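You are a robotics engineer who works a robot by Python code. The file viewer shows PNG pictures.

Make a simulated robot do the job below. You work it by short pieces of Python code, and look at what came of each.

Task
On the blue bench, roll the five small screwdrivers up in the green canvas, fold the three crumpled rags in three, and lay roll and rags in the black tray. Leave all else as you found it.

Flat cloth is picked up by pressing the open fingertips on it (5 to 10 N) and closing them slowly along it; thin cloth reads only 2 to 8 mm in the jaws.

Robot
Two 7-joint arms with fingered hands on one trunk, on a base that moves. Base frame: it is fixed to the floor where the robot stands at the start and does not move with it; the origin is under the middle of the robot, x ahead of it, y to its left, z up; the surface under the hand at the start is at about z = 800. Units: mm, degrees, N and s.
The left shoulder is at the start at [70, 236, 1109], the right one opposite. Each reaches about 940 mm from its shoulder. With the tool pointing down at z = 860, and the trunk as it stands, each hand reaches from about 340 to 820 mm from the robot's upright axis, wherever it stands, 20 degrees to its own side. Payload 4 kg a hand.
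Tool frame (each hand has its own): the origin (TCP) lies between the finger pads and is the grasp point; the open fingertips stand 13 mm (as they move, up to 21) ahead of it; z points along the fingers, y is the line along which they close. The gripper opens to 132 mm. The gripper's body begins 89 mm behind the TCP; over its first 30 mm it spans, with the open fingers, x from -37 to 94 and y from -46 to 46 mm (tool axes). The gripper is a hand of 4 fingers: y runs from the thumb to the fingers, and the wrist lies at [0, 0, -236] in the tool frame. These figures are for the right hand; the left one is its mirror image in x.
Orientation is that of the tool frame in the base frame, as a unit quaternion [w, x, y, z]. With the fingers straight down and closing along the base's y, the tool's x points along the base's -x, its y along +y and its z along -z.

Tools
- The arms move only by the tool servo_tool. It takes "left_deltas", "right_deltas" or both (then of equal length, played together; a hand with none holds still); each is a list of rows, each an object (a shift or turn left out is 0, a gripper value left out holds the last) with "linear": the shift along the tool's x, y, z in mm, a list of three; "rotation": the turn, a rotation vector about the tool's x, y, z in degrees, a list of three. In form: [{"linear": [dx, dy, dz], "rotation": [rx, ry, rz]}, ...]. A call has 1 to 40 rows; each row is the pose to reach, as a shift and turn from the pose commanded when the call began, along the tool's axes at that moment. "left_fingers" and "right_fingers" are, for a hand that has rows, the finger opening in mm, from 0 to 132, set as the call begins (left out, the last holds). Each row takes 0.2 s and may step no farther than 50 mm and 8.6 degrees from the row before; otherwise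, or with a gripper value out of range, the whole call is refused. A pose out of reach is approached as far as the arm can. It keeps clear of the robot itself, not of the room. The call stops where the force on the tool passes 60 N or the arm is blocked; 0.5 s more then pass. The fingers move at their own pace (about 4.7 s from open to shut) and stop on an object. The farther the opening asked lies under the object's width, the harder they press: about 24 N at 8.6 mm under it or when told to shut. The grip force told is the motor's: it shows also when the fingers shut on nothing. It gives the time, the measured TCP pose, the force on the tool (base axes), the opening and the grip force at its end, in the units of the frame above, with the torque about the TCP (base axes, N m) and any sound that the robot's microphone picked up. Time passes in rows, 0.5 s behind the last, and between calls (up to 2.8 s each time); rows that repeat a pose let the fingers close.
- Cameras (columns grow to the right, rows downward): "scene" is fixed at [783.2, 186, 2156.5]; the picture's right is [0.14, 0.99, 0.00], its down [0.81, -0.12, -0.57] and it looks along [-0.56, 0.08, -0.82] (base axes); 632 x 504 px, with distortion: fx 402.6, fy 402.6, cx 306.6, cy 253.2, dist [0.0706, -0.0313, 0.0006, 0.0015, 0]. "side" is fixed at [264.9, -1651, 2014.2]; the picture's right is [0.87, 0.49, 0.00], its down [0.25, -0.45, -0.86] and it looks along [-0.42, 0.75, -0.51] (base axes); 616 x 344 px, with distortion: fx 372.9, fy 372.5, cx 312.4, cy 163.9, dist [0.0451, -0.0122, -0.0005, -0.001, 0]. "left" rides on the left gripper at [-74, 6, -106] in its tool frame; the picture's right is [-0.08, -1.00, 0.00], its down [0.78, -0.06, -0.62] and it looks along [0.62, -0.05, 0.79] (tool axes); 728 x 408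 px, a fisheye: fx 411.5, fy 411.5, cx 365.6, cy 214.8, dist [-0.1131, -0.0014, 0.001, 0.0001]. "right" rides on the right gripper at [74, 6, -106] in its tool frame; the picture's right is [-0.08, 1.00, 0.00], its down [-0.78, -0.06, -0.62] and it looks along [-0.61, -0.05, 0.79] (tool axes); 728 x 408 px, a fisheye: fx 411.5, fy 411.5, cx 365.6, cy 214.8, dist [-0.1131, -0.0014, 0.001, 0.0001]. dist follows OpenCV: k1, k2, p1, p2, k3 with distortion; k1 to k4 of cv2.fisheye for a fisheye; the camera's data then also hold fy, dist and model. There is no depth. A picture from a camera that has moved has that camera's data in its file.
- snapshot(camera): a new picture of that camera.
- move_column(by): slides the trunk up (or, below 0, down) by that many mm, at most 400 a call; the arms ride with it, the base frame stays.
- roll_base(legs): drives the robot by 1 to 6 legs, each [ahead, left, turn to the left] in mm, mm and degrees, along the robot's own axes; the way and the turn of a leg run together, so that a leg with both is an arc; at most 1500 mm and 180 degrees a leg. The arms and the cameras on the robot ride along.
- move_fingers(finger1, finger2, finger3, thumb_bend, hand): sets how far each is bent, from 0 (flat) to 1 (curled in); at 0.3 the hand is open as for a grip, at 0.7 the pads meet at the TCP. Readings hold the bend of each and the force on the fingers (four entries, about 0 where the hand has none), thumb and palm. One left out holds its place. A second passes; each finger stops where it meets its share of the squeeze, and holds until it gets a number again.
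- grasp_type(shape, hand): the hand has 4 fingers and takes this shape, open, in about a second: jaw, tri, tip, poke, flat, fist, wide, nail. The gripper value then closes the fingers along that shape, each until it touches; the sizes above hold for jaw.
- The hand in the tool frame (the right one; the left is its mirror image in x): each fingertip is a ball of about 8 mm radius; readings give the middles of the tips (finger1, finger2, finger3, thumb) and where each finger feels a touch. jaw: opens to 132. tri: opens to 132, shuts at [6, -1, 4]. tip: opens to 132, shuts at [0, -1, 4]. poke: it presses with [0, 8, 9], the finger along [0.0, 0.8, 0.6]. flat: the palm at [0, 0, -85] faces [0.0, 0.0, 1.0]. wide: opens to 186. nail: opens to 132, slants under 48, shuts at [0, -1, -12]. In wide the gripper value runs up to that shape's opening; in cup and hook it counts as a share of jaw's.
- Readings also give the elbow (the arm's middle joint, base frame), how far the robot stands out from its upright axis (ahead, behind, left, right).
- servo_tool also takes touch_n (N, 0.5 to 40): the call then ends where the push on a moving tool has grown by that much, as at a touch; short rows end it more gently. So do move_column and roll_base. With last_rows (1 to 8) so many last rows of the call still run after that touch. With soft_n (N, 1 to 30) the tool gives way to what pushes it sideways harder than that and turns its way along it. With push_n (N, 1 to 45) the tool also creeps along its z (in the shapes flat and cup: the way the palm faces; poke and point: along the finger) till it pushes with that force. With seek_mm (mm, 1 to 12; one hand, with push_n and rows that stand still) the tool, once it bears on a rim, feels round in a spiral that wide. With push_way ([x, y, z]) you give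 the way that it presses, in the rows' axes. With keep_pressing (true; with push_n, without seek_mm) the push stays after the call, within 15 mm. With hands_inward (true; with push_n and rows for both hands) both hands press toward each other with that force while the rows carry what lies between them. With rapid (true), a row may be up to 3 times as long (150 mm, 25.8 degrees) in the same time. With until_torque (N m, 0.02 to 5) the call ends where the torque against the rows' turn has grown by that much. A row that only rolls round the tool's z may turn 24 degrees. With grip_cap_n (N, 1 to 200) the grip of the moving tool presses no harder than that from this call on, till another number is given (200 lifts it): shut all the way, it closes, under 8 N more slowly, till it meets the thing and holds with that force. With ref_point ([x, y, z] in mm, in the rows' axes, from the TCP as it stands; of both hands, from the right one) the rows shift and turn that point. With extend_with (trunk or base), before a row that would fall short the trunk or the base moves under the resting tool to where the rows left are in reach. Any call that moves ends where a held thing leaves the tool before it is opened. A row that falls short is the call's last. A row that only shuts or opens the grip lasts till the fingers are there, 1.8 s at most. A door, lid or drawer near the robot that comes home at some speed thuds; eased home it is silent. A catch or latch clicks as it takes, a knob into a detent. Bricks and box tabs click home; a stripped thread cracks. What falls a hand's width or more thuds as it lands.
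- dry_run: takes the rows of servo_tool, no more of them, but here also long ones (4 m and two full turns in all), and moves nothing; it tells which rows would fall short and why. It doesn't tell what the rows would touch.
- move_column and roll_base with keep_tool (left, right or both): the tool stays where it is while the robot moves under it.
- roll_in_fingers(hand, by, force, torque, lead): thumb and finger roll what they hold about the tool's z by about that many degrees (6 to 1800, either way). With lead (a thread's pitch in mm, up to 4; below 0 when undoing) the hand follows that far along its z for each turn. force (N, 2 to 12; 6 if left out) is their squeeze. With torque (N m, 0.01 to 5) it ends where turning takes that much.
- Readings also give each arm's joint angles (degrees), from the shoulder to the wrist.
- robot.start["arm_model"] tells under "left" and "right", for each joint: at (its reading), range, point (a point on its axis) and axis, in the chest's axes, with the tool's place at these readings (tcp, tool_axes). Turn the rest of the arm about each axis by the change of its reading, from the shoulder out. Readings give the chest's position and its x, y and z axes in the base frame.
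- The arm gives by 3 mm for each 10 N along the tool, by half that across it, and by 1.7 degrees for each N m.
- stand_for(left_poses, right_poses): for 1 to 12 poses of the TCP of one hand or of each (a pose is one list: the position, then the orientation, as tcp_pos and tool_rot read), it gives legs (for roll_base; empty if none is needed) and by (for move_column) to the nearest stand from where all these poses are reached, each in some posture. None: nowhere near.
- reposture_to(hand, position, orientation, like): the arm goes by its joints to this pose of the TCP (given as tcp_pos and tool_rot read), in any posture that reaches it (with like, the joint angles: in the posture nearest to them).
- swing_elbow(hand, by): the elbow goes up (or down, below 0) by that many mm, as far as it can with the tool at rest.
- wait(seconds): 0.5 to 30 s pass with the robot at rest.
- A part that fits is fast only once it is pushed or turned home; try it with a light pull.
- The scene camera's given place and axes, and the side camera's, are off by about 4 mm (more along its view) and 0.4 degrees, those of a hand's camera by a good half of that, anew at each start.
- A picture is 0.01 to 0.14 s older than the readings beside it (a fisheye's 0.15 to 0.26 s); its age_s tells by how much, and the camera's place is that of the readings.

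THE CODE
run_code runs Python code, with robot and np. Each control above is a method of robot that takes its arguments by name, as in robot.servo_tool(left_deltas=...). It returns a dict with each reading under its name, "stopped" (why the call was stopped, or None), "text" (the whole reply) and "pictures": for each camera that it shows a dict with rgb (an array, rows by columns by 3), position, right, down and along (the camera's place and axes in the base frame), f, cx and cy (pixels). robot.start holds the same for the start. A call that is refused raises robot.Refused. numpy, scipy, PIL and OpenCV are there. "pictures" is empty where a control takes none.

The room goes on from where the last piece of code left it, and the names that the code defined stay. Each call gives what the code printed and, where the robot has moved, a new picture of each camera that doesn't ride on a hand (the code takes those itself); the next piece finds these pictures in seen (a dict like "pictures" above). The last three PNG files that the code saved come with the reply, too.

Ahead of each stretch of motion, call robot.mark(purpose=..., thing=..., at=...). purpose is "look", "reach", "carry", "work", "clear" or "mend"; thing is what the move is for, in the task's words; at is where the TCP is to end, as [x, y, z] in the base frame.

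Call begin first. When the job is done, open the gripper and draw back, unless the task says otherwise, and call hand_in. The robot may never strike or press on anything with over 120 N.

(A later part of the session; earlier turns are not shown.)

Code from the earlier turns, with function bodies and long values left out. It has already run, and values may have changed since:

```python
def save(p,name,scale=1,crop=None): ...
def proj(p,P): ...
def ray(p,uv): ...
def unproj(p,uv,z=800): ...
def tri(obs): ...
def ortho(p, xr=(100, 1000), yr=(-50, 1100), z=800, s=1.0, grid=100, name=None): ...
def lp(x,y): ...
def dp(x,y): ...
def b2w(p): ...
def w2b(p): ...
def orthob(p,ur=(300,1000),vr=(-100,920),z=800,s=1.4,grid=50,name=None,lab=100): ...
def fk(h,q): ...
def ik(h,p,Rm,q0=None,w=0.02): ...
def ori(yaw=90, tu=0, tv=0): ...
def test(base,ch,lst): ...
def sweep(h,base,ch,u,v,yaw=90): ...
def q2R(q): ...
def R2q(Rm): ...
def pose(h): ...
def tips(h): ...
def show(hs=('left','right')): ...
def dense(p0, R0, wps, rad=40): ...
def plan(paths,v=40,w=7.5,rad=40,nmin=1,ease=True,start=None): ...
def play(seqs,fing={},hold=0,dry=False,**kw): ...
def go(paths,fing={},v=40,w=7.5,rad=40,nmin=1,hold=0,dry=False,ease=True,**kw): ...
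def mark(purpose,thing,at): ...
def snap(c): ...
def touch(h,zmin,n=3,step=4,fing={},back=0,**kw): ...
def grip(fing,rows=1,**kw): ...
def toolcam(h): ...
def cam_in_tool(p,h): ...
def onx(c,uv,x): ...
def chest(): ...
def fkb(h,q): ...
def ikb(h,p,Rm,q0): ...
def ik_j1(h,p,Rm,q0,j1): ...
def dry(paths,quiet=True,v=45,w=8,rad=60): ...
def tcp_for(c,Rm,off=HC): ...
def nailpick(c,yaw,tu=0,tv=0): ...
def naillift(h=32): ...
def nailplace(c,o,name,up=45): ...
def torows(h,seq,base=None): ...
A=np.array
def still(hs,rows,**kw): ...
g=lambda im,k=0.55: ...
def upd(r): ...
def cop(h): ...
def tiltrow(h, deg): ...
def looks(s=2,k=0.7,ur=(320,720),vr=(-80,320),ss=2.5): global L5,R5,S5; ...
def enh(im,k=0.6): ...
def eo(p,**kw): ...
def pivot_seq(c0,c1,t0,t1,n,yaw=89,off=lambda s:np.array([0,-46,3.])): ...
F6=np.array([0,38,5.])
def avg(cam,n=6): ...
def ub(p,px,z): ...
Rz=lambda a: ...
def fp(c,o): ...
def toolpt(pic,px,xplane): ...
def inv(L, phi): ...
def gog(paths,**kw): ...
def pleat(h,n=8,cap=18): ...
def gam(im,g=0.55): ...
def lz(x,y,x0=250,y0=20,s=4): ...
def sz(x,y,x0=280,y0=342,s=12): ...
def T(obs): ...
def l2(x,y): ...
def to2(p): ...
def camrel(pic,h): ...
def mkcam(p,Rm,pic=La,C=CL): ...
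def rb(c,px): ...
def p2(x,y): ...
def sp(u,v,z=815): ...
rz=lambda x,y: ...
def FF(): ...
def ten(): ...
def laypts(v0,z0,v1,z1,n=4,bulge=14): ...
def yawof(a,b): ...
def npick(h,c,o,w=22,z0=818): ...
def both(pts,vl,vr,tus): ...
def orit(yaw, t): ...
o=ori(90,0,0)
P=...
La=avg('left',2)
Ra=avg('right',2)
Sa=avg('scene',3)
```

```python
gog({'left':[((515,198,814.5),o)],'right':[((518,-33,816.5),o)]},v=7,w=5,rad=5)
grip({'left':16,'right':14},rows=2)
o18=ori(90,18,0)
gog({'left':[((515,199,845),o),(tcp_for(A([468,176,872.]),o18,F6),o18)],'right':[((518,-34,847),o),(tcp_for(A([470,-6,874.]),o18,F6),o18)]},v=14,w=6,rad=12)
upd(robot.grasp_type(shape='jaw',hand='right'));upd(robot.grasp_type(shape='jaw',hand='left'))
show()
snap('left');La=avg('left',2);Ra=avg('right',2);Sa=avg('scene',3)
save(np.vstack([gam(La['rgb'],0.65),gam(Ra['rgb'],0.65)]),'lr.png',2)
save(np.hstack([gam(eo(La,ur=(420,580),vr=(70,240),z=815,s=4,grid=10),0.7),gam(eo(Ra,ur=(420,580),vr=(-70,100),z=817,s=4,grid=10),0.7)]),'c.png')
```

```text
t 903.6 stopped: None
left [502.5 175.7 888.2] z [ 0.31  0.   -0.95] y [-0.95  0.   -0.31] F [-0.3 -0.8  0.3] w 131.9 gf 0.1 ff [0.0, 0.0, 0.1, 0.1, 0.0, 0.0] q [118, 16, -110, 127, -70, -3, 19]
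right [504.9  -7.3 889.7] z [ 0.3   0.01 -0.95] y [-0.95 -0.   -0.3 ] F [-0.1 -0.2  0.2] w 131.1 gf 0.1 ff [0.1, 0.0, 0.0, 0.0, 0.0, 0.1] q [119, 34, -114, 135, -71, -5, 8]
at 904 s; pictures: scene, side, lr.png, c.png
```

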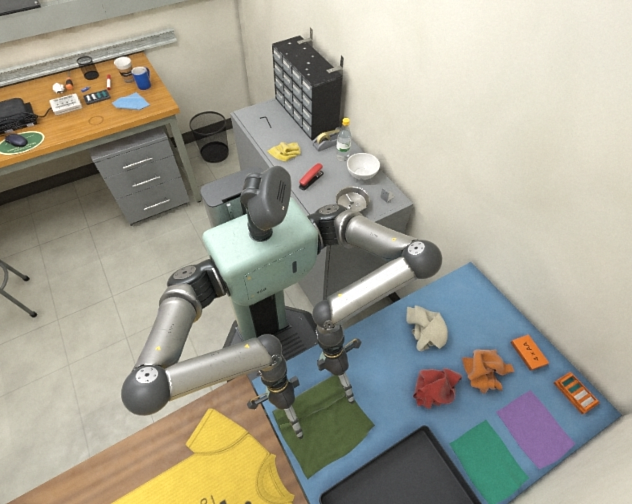

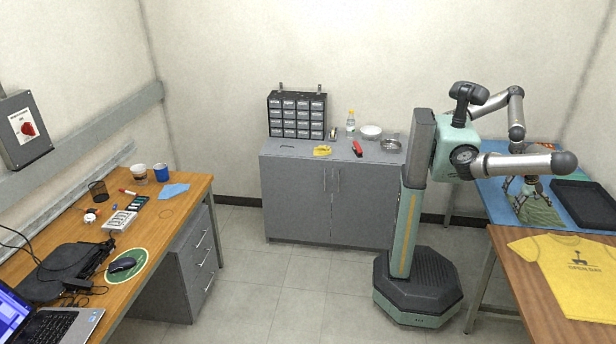

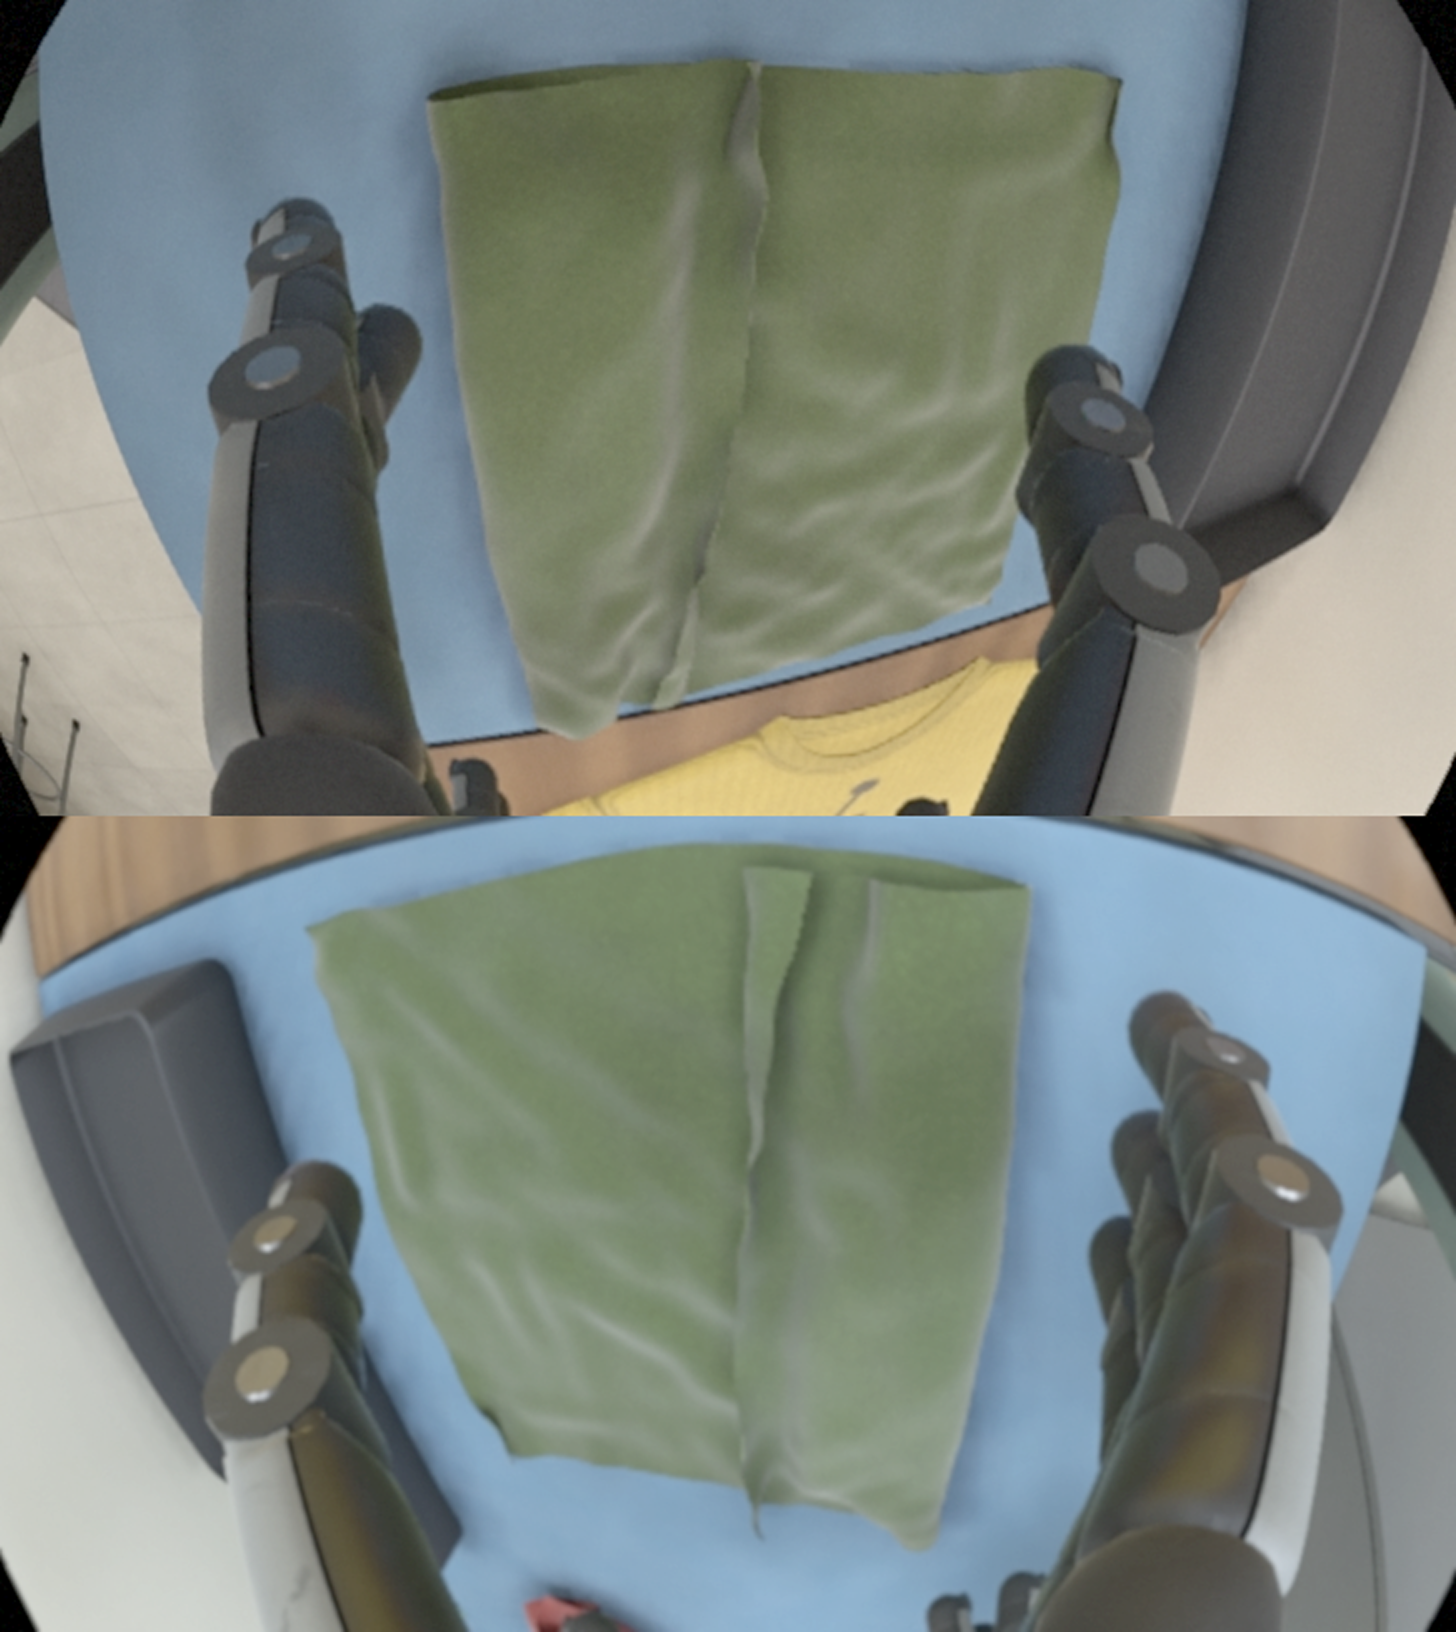

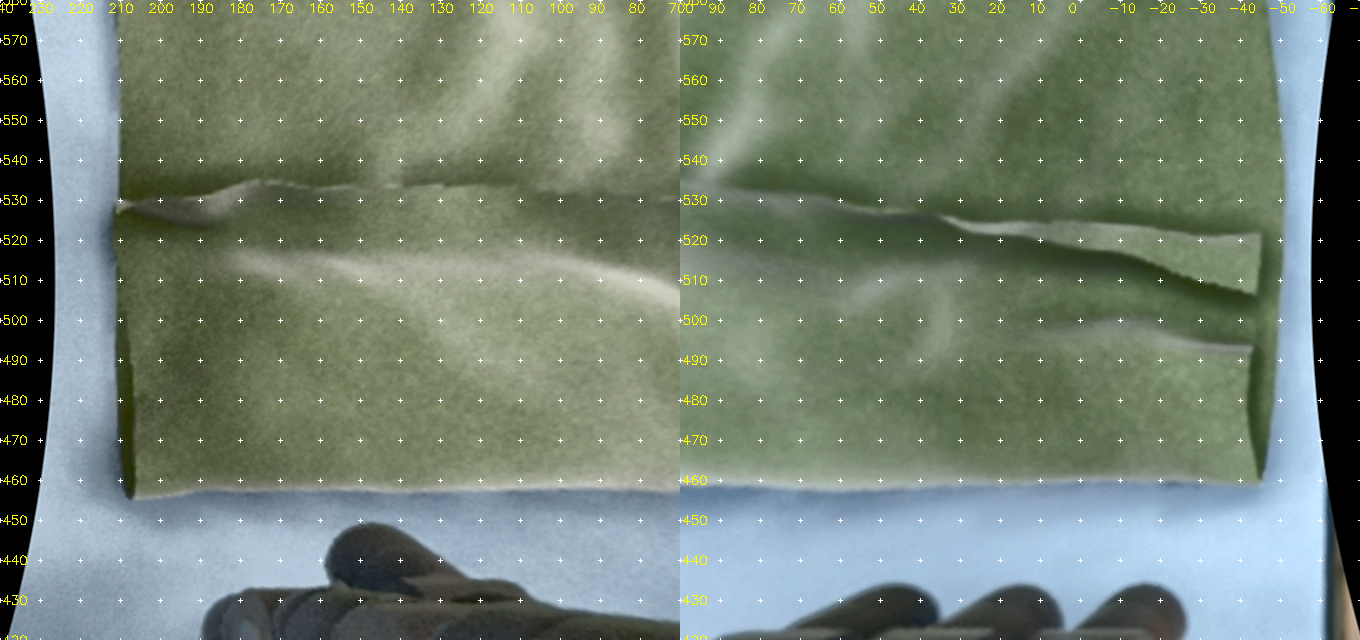

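```python
mark('work','roll the screwdrivers up in the canvas',(535,175,842))
VL,VR=174,-5
def fpos(u,z,ur=None,zr=None):
    return {'left':(tcp_for(A([u,VL,z],float),o18,F6),o18),'right':(tcp_for(A([u if ur is None else ur,VR,(z+2) if zr is None else zr],float),o18,F6),o18)}
def fpath(lst):
    L=[fpos(*x) for x in lst]; return {h:[l[h] for l in L] for h in ('left','right')}
gog(fpath([(469,850,473),(469,830,473)]),fing={'left':60,'right':60},v=4,w=5,rad=5)
still(['left','right'],6,push_n=3.5)
show();print(np.round(tips('left'),1));print(np.round(tips('right'),1))
def stroke(d,n=4,step=3,dz=0):
    seqs={}
    k=int(np.ceil(d/step))
    for h in ('left','right'):
        p,Rm=pose(h); seqs[h]=[(p+A([d*(i+1)/k,0,dz*(i+1)/k]),o18) for i in range(k)]
    return play(seqs,push_n=n)
stroke(30)
show();print(np.round(tips('left'),1));print(np.round(tips('right'),1))
def look(ur=(420,700),z=815):
    global La,Ra,Sa
    snap('left');La=avg('left',2);Ra=avg('right',2);Sa=avg('scene',3)
    save(np.vstack([gam(La['rgb'],0.65),gam(Ra['rgb'],0.65)]),'lr.png',2)
    save(gam(eo(Sa,ur=ur,vr=(-80,240),z=z,s=3,grid=10),0.7),'a.png')
look()
```

```text
t 908.1 stopped: None
left [504.8 173.8 842.1] z [ 0.31  0.   -0.95] y [-0.95  0.   -0.31] F [ 0.1 -0.7  1.2] w 59.7 gf 0.0 ff [0.1, 0.0, 0.0, 0.0, 0.1, 0.0] q [113, 14, -115, 125, -68, -9, 19]
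right [509.3  -4.5 842.7] z [ 0.31  0.   -0.95] y [-0.95  0.01 -0.31] F [-0.1 -0.4  1.4] w 60.0 gf 0.1 ff [0.0, 0.0, 0.1, 0.0, 0.1, 0.0] q [113, 31, -118, 133, -68, -13, 8]
[[471.2 197.2 826. ]
 [470.3 173.9 825.3]
 [470.1 151.  825.5]
 [543.5 173.4 851.8]]
[[475.6 -26.4 825.5]
 [474.2  -4.1 825.9]
 [475.2  18.8 826.3]
 [548.9  -4.4 851.5]]
t 910.5 stopped: None
left [535.8 174.4 838.7] z [ 0.31  0.   -0.95] y [-0.95 -0.01 -0.31] F [-0.4 -0.6  0.6] w 60.0 gf 0.2 ff [0.0, 0.1, 0.0, 0.1, 0.0, 0.0] q [112, 14, -116, 120, -67, -8, 13]
right [541.4  -4.4 836.4] z [ 0.31 -0.   -0.95] y [-0.95 -0.01 -0.31] F [-0.4 -0.2  0.3] w 60.4 gf 0.0 ff [0.0, 0.0, 0.2, 0.0, 0.1, 0.1] q [112, 31, -118, 126, -67, -13, 2]
[[502.  197.5 822.7]
 [501.3 174.2 822. ]
 [501.3 151.3 822.2]
 [574.6 174.4 848.3]]
[[507.8 -26.8 819.5]
 [506.2  -4.5 819.6]
 [507.   18.4 819.7]
 [580.9  -3.9 845.2]]
at 911 s; pictures: scene, side, lr.png, a.png
```

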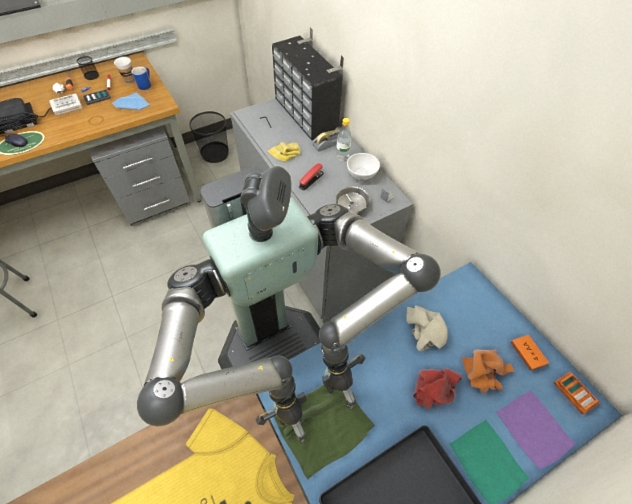

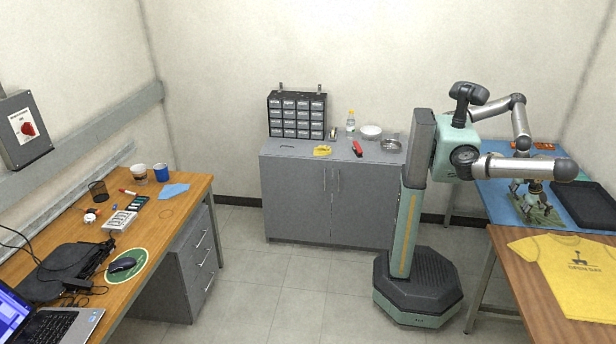

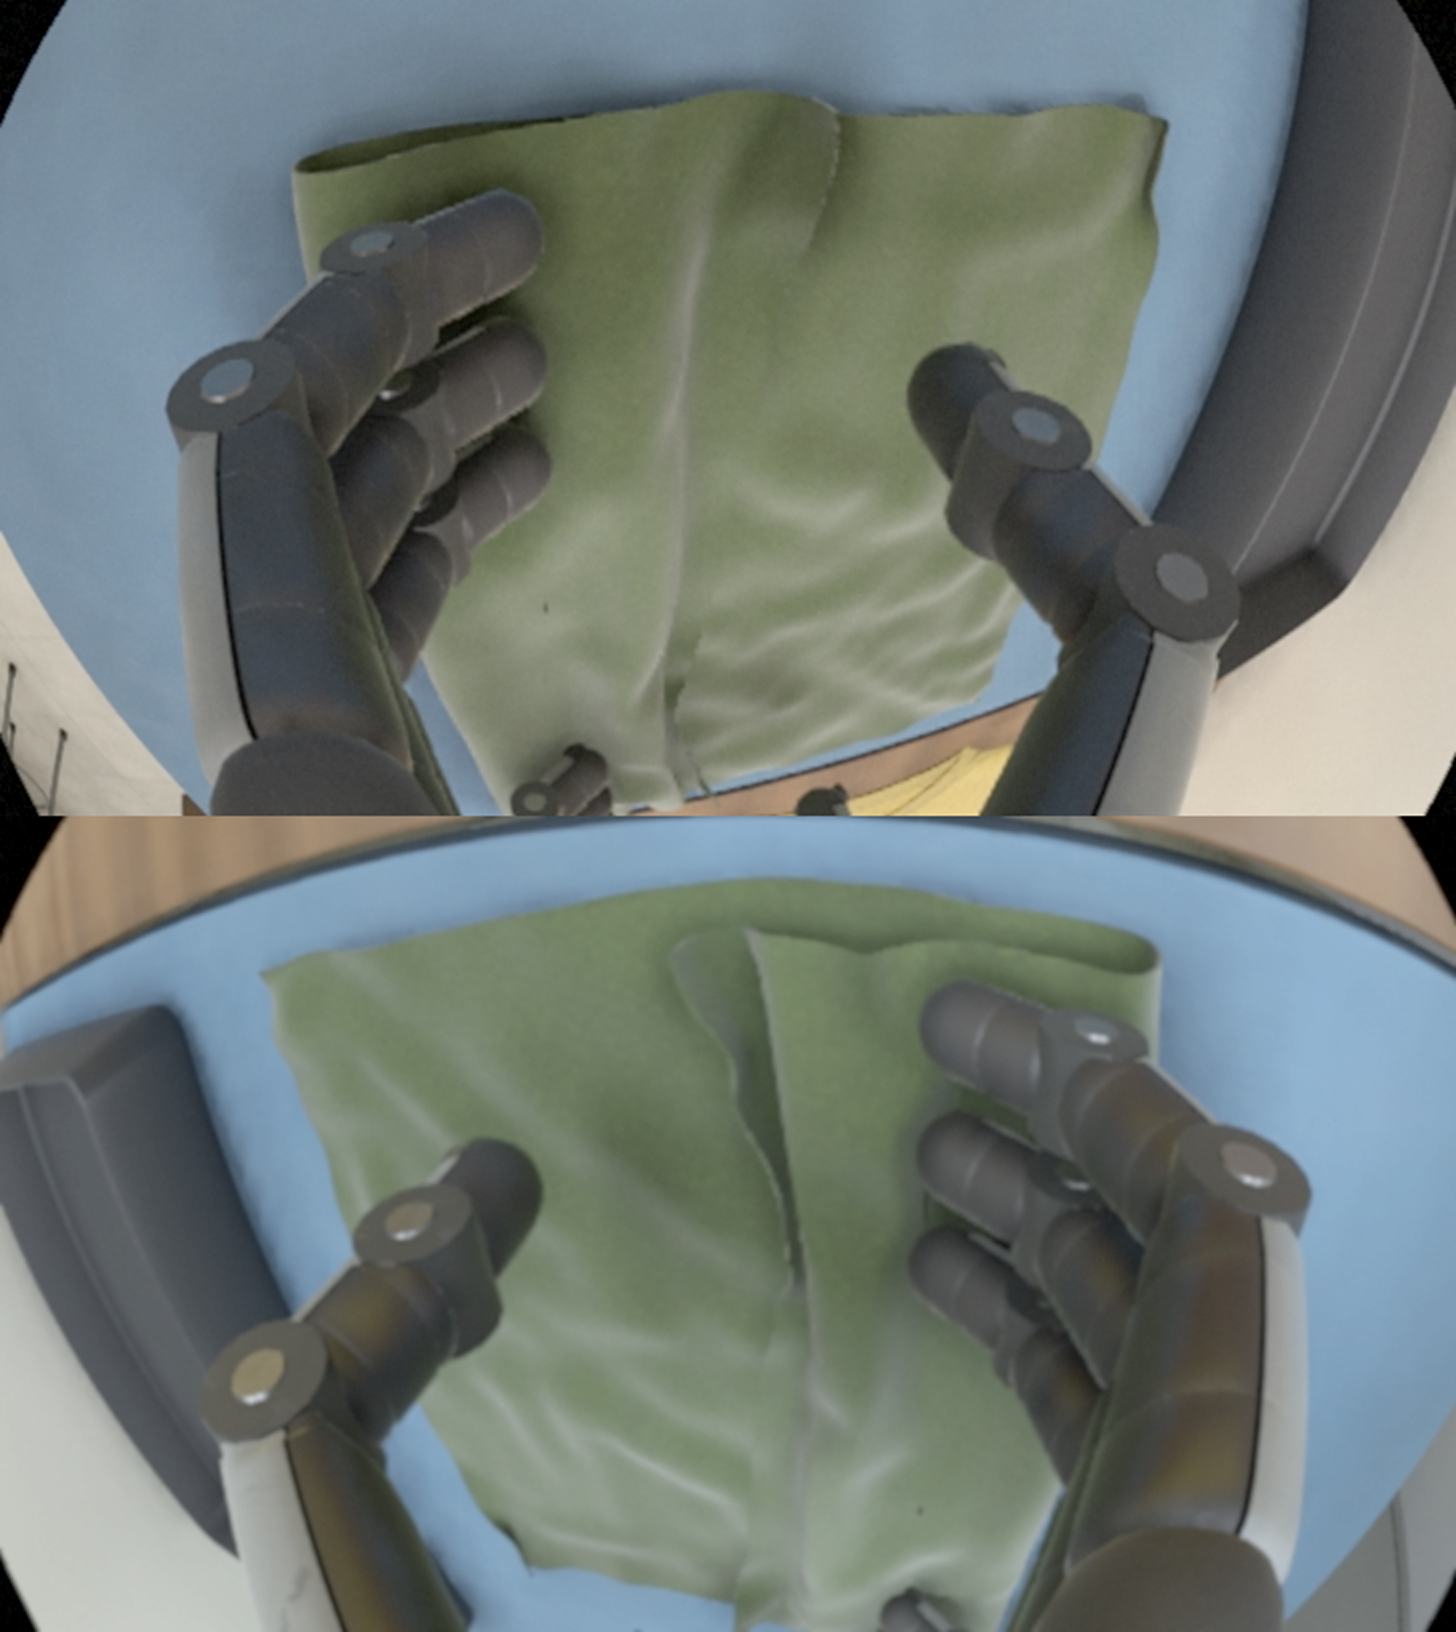

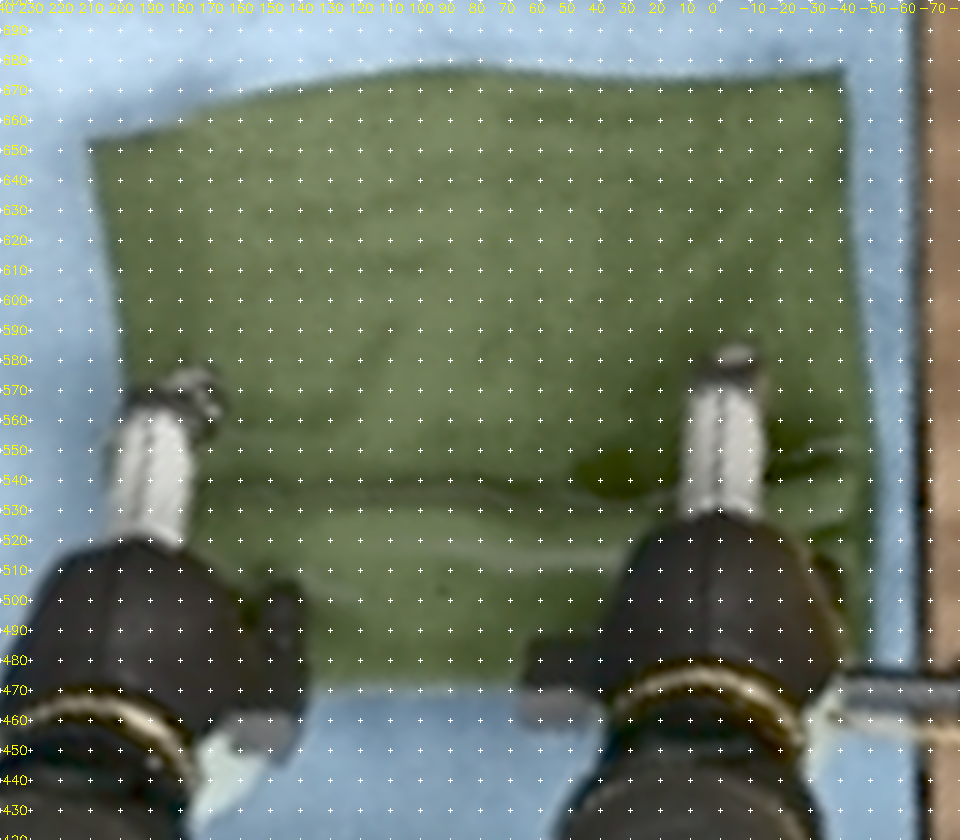

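```python
La=avg('left',5);Ra=avg('right',5)
save(np.hstack([enh(eo(La,ur=(440,620),vr=(50,240),z=808,s=4,grid=10)),enh(eo(Ra,ur=(440,620),vr=(-70,120),z=810,s=4,grid=10))]),'c.png')
```

```text
at 911 s; pictures: c.png
```

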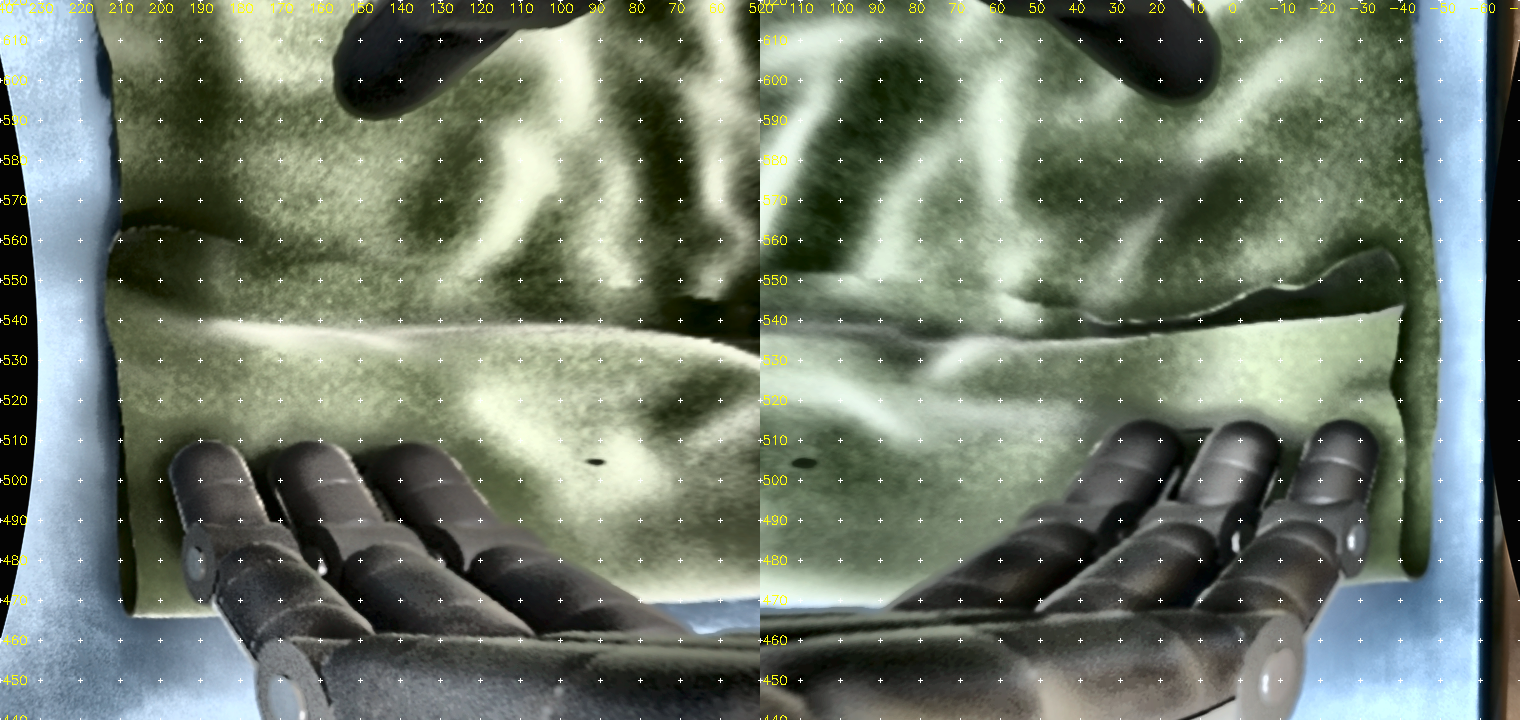

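```python
show()
TH6=A([0,-40,3.])
om=ori(90,-18,0); o0=ori(90,0,0)
mark('work','roll the screwdrivers up in the canvas: snug the first turn',(470,166,830))
pl,_=pose('left');pr,_=pose('right')
P={'left':[(pl+[0,0,14],o18),(tcp_for(A([562,168,843.]),o0,TH6),o0),(tcp_for(A([556,166,826.]),om,TH6),om),(tcp_for(A([553,166,814.]),om,TH6),om)],
   'right':[(pr+[0,0,16],o18),(tcp_for(A([562,0,845.]),o0,TH6),o0),(tcp_for(A([556,2,828.]),om,TH6),om),(tcp_for(A([553,2,816.]),om,TH6),om)]}
gog(P,v=10,w=5,rad=6)
show();print(np.round(tips('left'),1));print(np.round(tips('right'),1))
P={'left':[(tcp_for(A([522,166,814.]),om,TH6),om)],'right':[(tcp_for(A([517,2,816.]),om,TH6),om)]}
gog(P,v=4,w=5,rad=6,hold=2)
show();print(ten())
look()
```

```text
t 910.5 stopped: None
left [535.8 174.4 838.7] z [ 0.31  0.   -0.95] y [-0.95 -0.01 -0.31] F [-0.4 -0.6  0.6] w 60.0 gf 0.2 ff [0.0, 0.1, 0.0, 0.1, 0.0, 0.0] q [112, 14, -116, 120, -67, -8, 13]
right [541.4  -4.4 836.4] z [ 0.31 -0.   -0.95] y [-0.95 -0.01 -0.31] F [-0.4 -0.2  0.3] w 60.4 gf 0.0 ff [0.0, 0.0, 0.2, 0.0, 0.1, 0.1] q [112, 31, -118, 126, -67, -13, 2]
t 913.4 stopped: None
left [516.5 166.3 829. ] z [-0.31 -0.   -0.95] y [-0.95 -0.    0.31] F [ 0.2 -0.6  0.2] w 60.0 gf 0.0 ff [0.1, 0.1, 0.0, 0.0, 0.1, 0.0] q [106, 11, -115, 92, -70, 32, -11]
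right [516.3   1.8 831.5] z [-0.31  0.   -0.95] y [-0.95  0.    0.31] F [-0.  -0.3 -0.2] w 60.0 gf 0.1 ff [0.1, 0.0, 0.1, 0.1, 0.0, 0.1] q [110, 23, -121, 99, -69, 31, -17]
[[479.7 189.5 835.7]
 [478.7 166.2 835.6]
 [478.8 143.3 836. ]
 [553.5 166.1 814.1]]
[[479.  -20.3 837.5]
 [478.    2.  838.6]
 [479.   24.9 838.4]
 [553.4   2.  815.3]]
t 916.0 stopped: None
left [484.8 165.5 829.8] z [-0.31  0.   -0.95] y [-0.95  0.01  0.31] F [ 0.1 -0.8  0.4] w 60.0 gf 0.2 ff [0.1, 0.0, 0.0, 0.0, 0.0, 0.1] q [106, 13, -114, 99, -69, 30, -6]
right [479.8   2.5 831. ] z [-0.31  0.   -0.95] y [-0.95  0.    0.31] F [ 0.7 -0.2 -0.2] w 60.0 gf 0.1 ff [0.0, 0.0, 0.0, 0.0, 0.0, 0.1] q [109, 26, -119, 108, -69, 28, -11]
(array([ 0.1, -0.8,  0.3]), array([ 0.6, -0.2, -0.1]))
at 916 s; pictures: scene, side, lr.png, a.png
```

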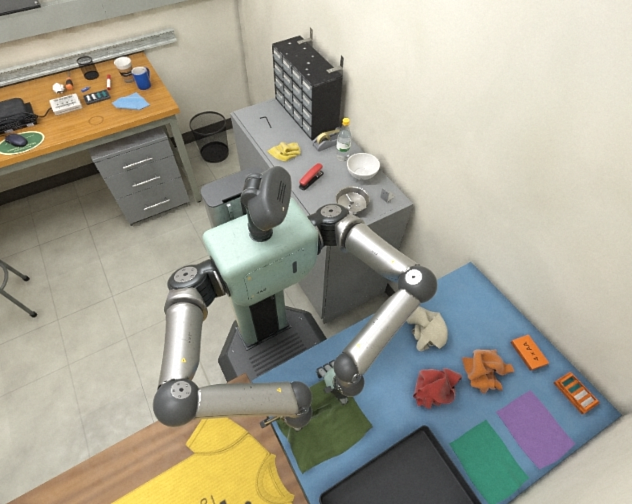

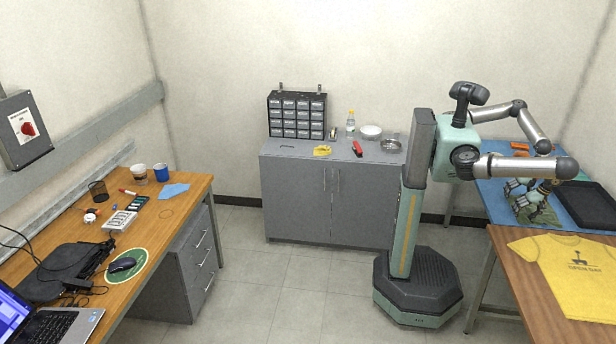

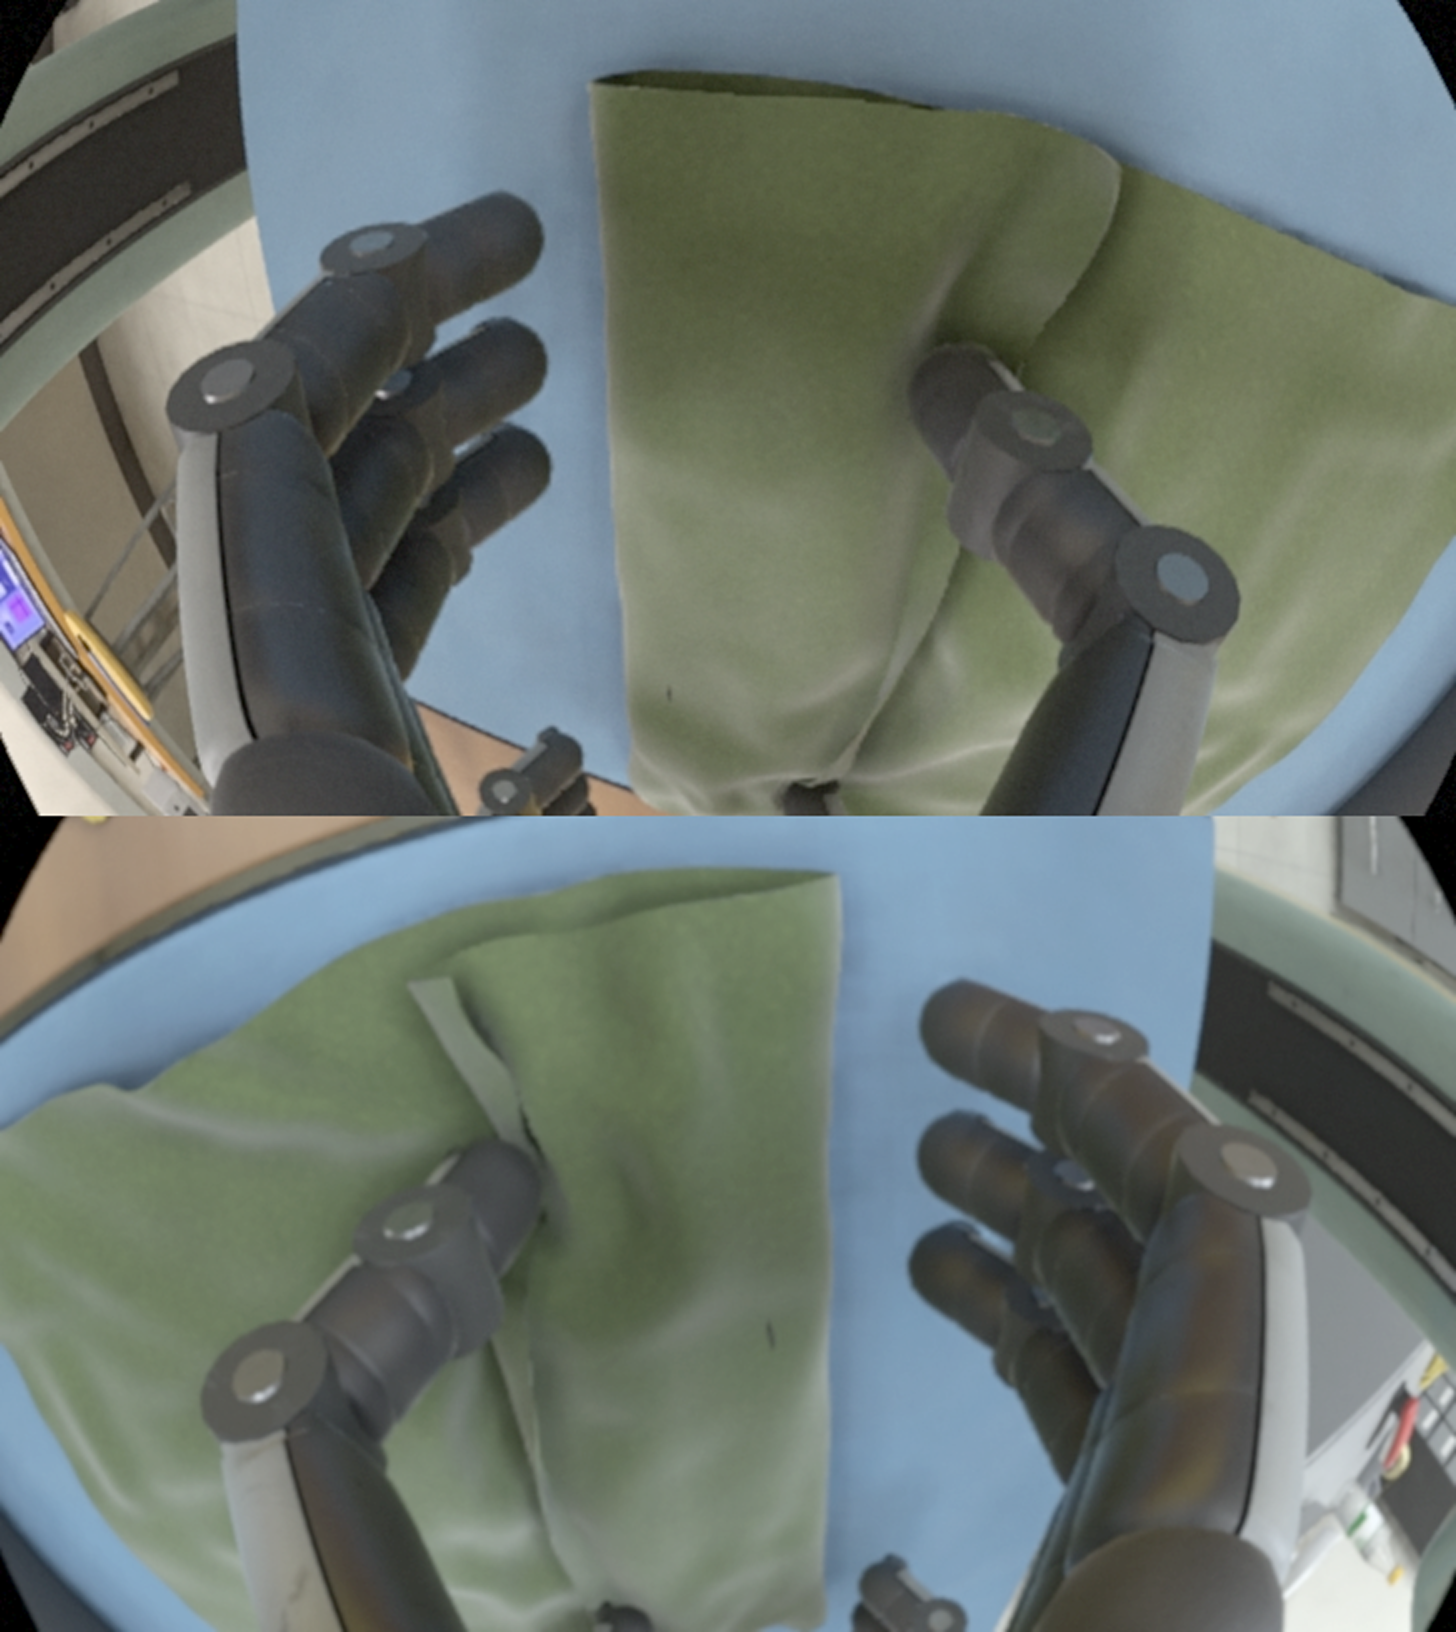

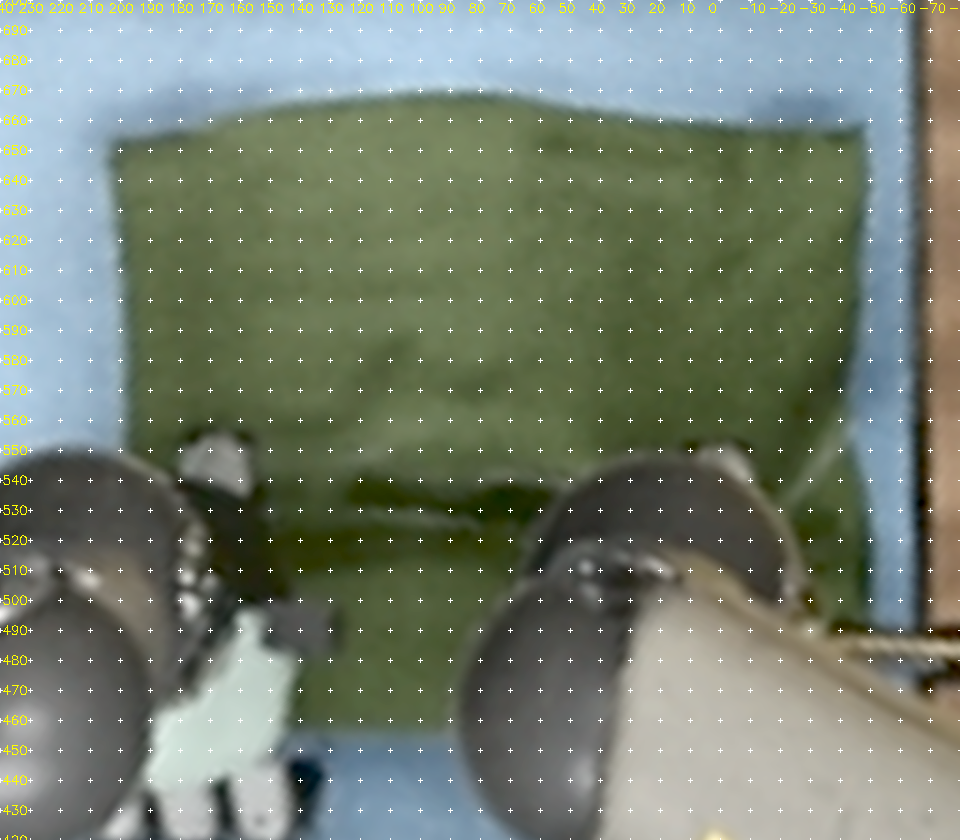

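```python
print(T([(La,p2(670,693)),(Ra,p2(770,1335-816))]))
La=avg('left',5);Ra=avg('right',5)
save(np.hstack([enh(eo(La,ur=(420,600),vr=(50,240),z=814,s=4,grid=10)),enh(eo(Ra,ur=(420,600),vr=(-70,120),z=816,s=4,grid=10))]),'c.png')
save(np.hstack([gam(La['rgb'][320:380,305:365],0.7),gam(Ra['rgb'][230:290,355:415],0.7)]),'z.png',8)
```

```text
(array([470.2,  49.8, 814.9]), ([array([-0.2, -0. ]), array([-0.3,  0. ])],))
at 916 s; pictures: c.png, z.png
```

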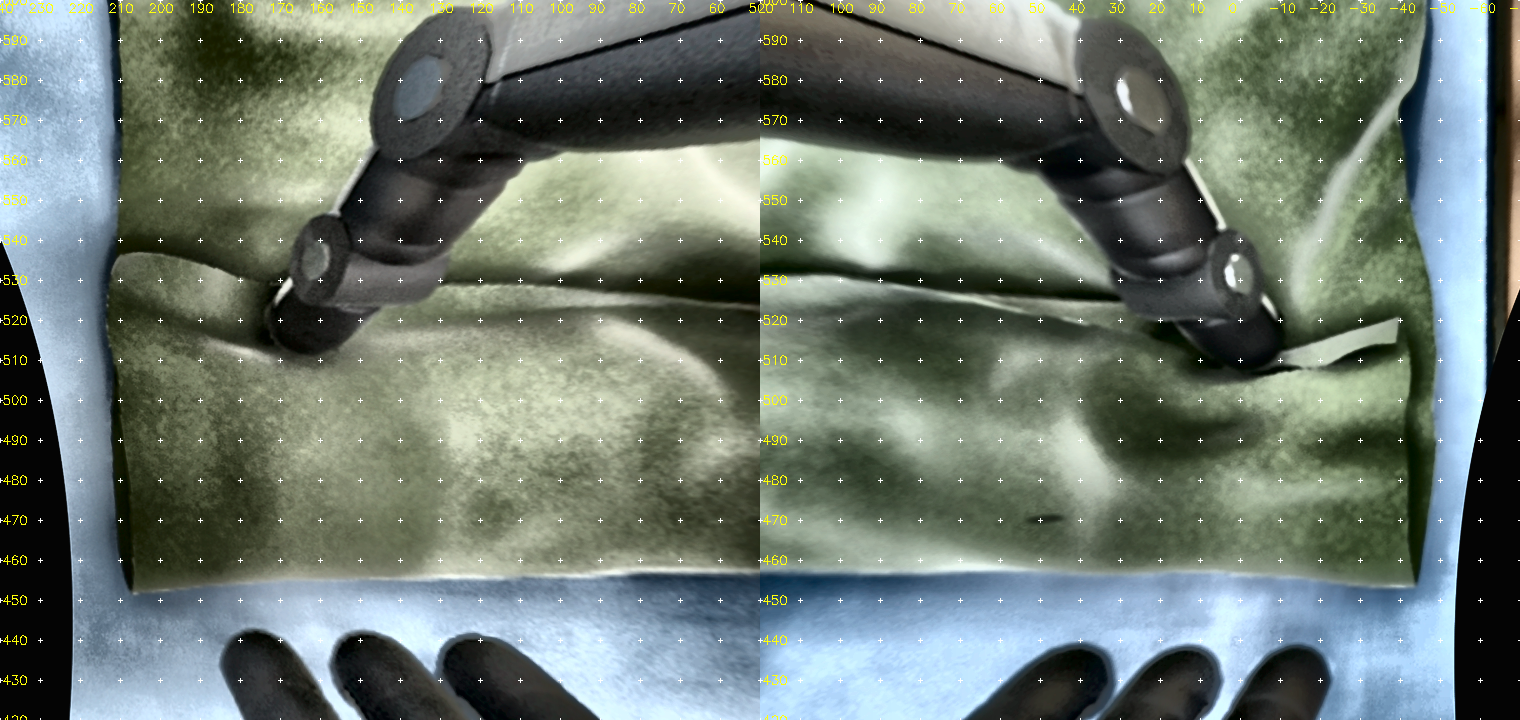

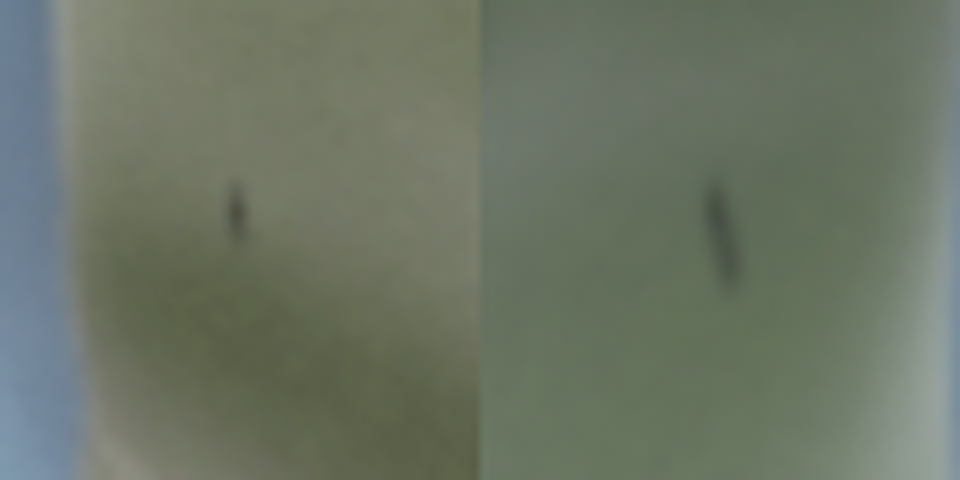

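```python
mark('work','roll the screwdrivers up in the canvas',(560,174,840))
VL,VR=170,-2
pl,_=pose('left');pr,_=pose('right')
P={'left':[(pl+[3,0,14],ori(90,-12,0)),(tcp_for(A([450,VL,838.]),ori(90,8,0),F6),ori(90,8,0)),(tcp_for(A([456,VL,823.5]),o18,F6),o18)],
   'right':[(pr+[3,0,14],ori(90,-12,0)),(tcp_for(A([452,VR,840.]),ori(90,8,0),F6),ori(90,8,0)),(tcp_for(A([460,VR,824.5]),o18,F6),o18)]}
gog(P,v=10,w=5,rad=6)
gog(fpath([(506,823,510,824)]),v=4,w=5,rad=5,hold=2)
show();print(ten());print(np.round(tips('left'),1));print(np.round(tips('right'),1))
look()
save(np.hstack([enh(eo(La,ur=(440,620),vr=(50,240),z=812,s=4,grid=10)),enh(eo(Ra,ur=(440,620),vr=(-70,120),z=814,s=4,grid=10))]),'c.png')
```

```text
t 921.8 stopped: None
left [540.5 170.6 839.1] z [ 0.3  -0.   -0.95] y [-0.95 -0.   -0.3 ] F [-0.7 -0.8  0.3] w 60.0 gf 0.0 ff [0.0, 0.1, 0.1, 0.0, 0.1, 0.1] q [111, 14, -114, 118, -68, -8, 12]
right [543.7  -1.  840.6] z [ 0.31  0.01 -0.95] y [-0.95 -0.01 -0.31] F [-0.6 -0.4  0.8] w 59.7 gf 0.1 ff [0.0, 0.0, 0.1, 0.1, 0.0, 0.1] q [114, 30, -120, 126, -65, -12, 1]
(array([-0.6, -0.8,  0.3]), array([-0.5, -0.5,  0.8]))
[[505.8 194.  822.2]
 [505.9 170.6 822.5]
 [505.7 147.7 822.7]
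 [579.2 170.3 848.5]]
[[ 5.102e+02 -2.340e+01  8.234e+02]
 [ 5.086e+02 -1.100e+00  8.238e+02]
 [ 5.093e+02  2.180e+01  8.242e+02]
 [ 5.821e+02 -2.000e-01  8.495e+02]]
at 922 s; pictures: scene, side, lr.png, a.png, c.png
```

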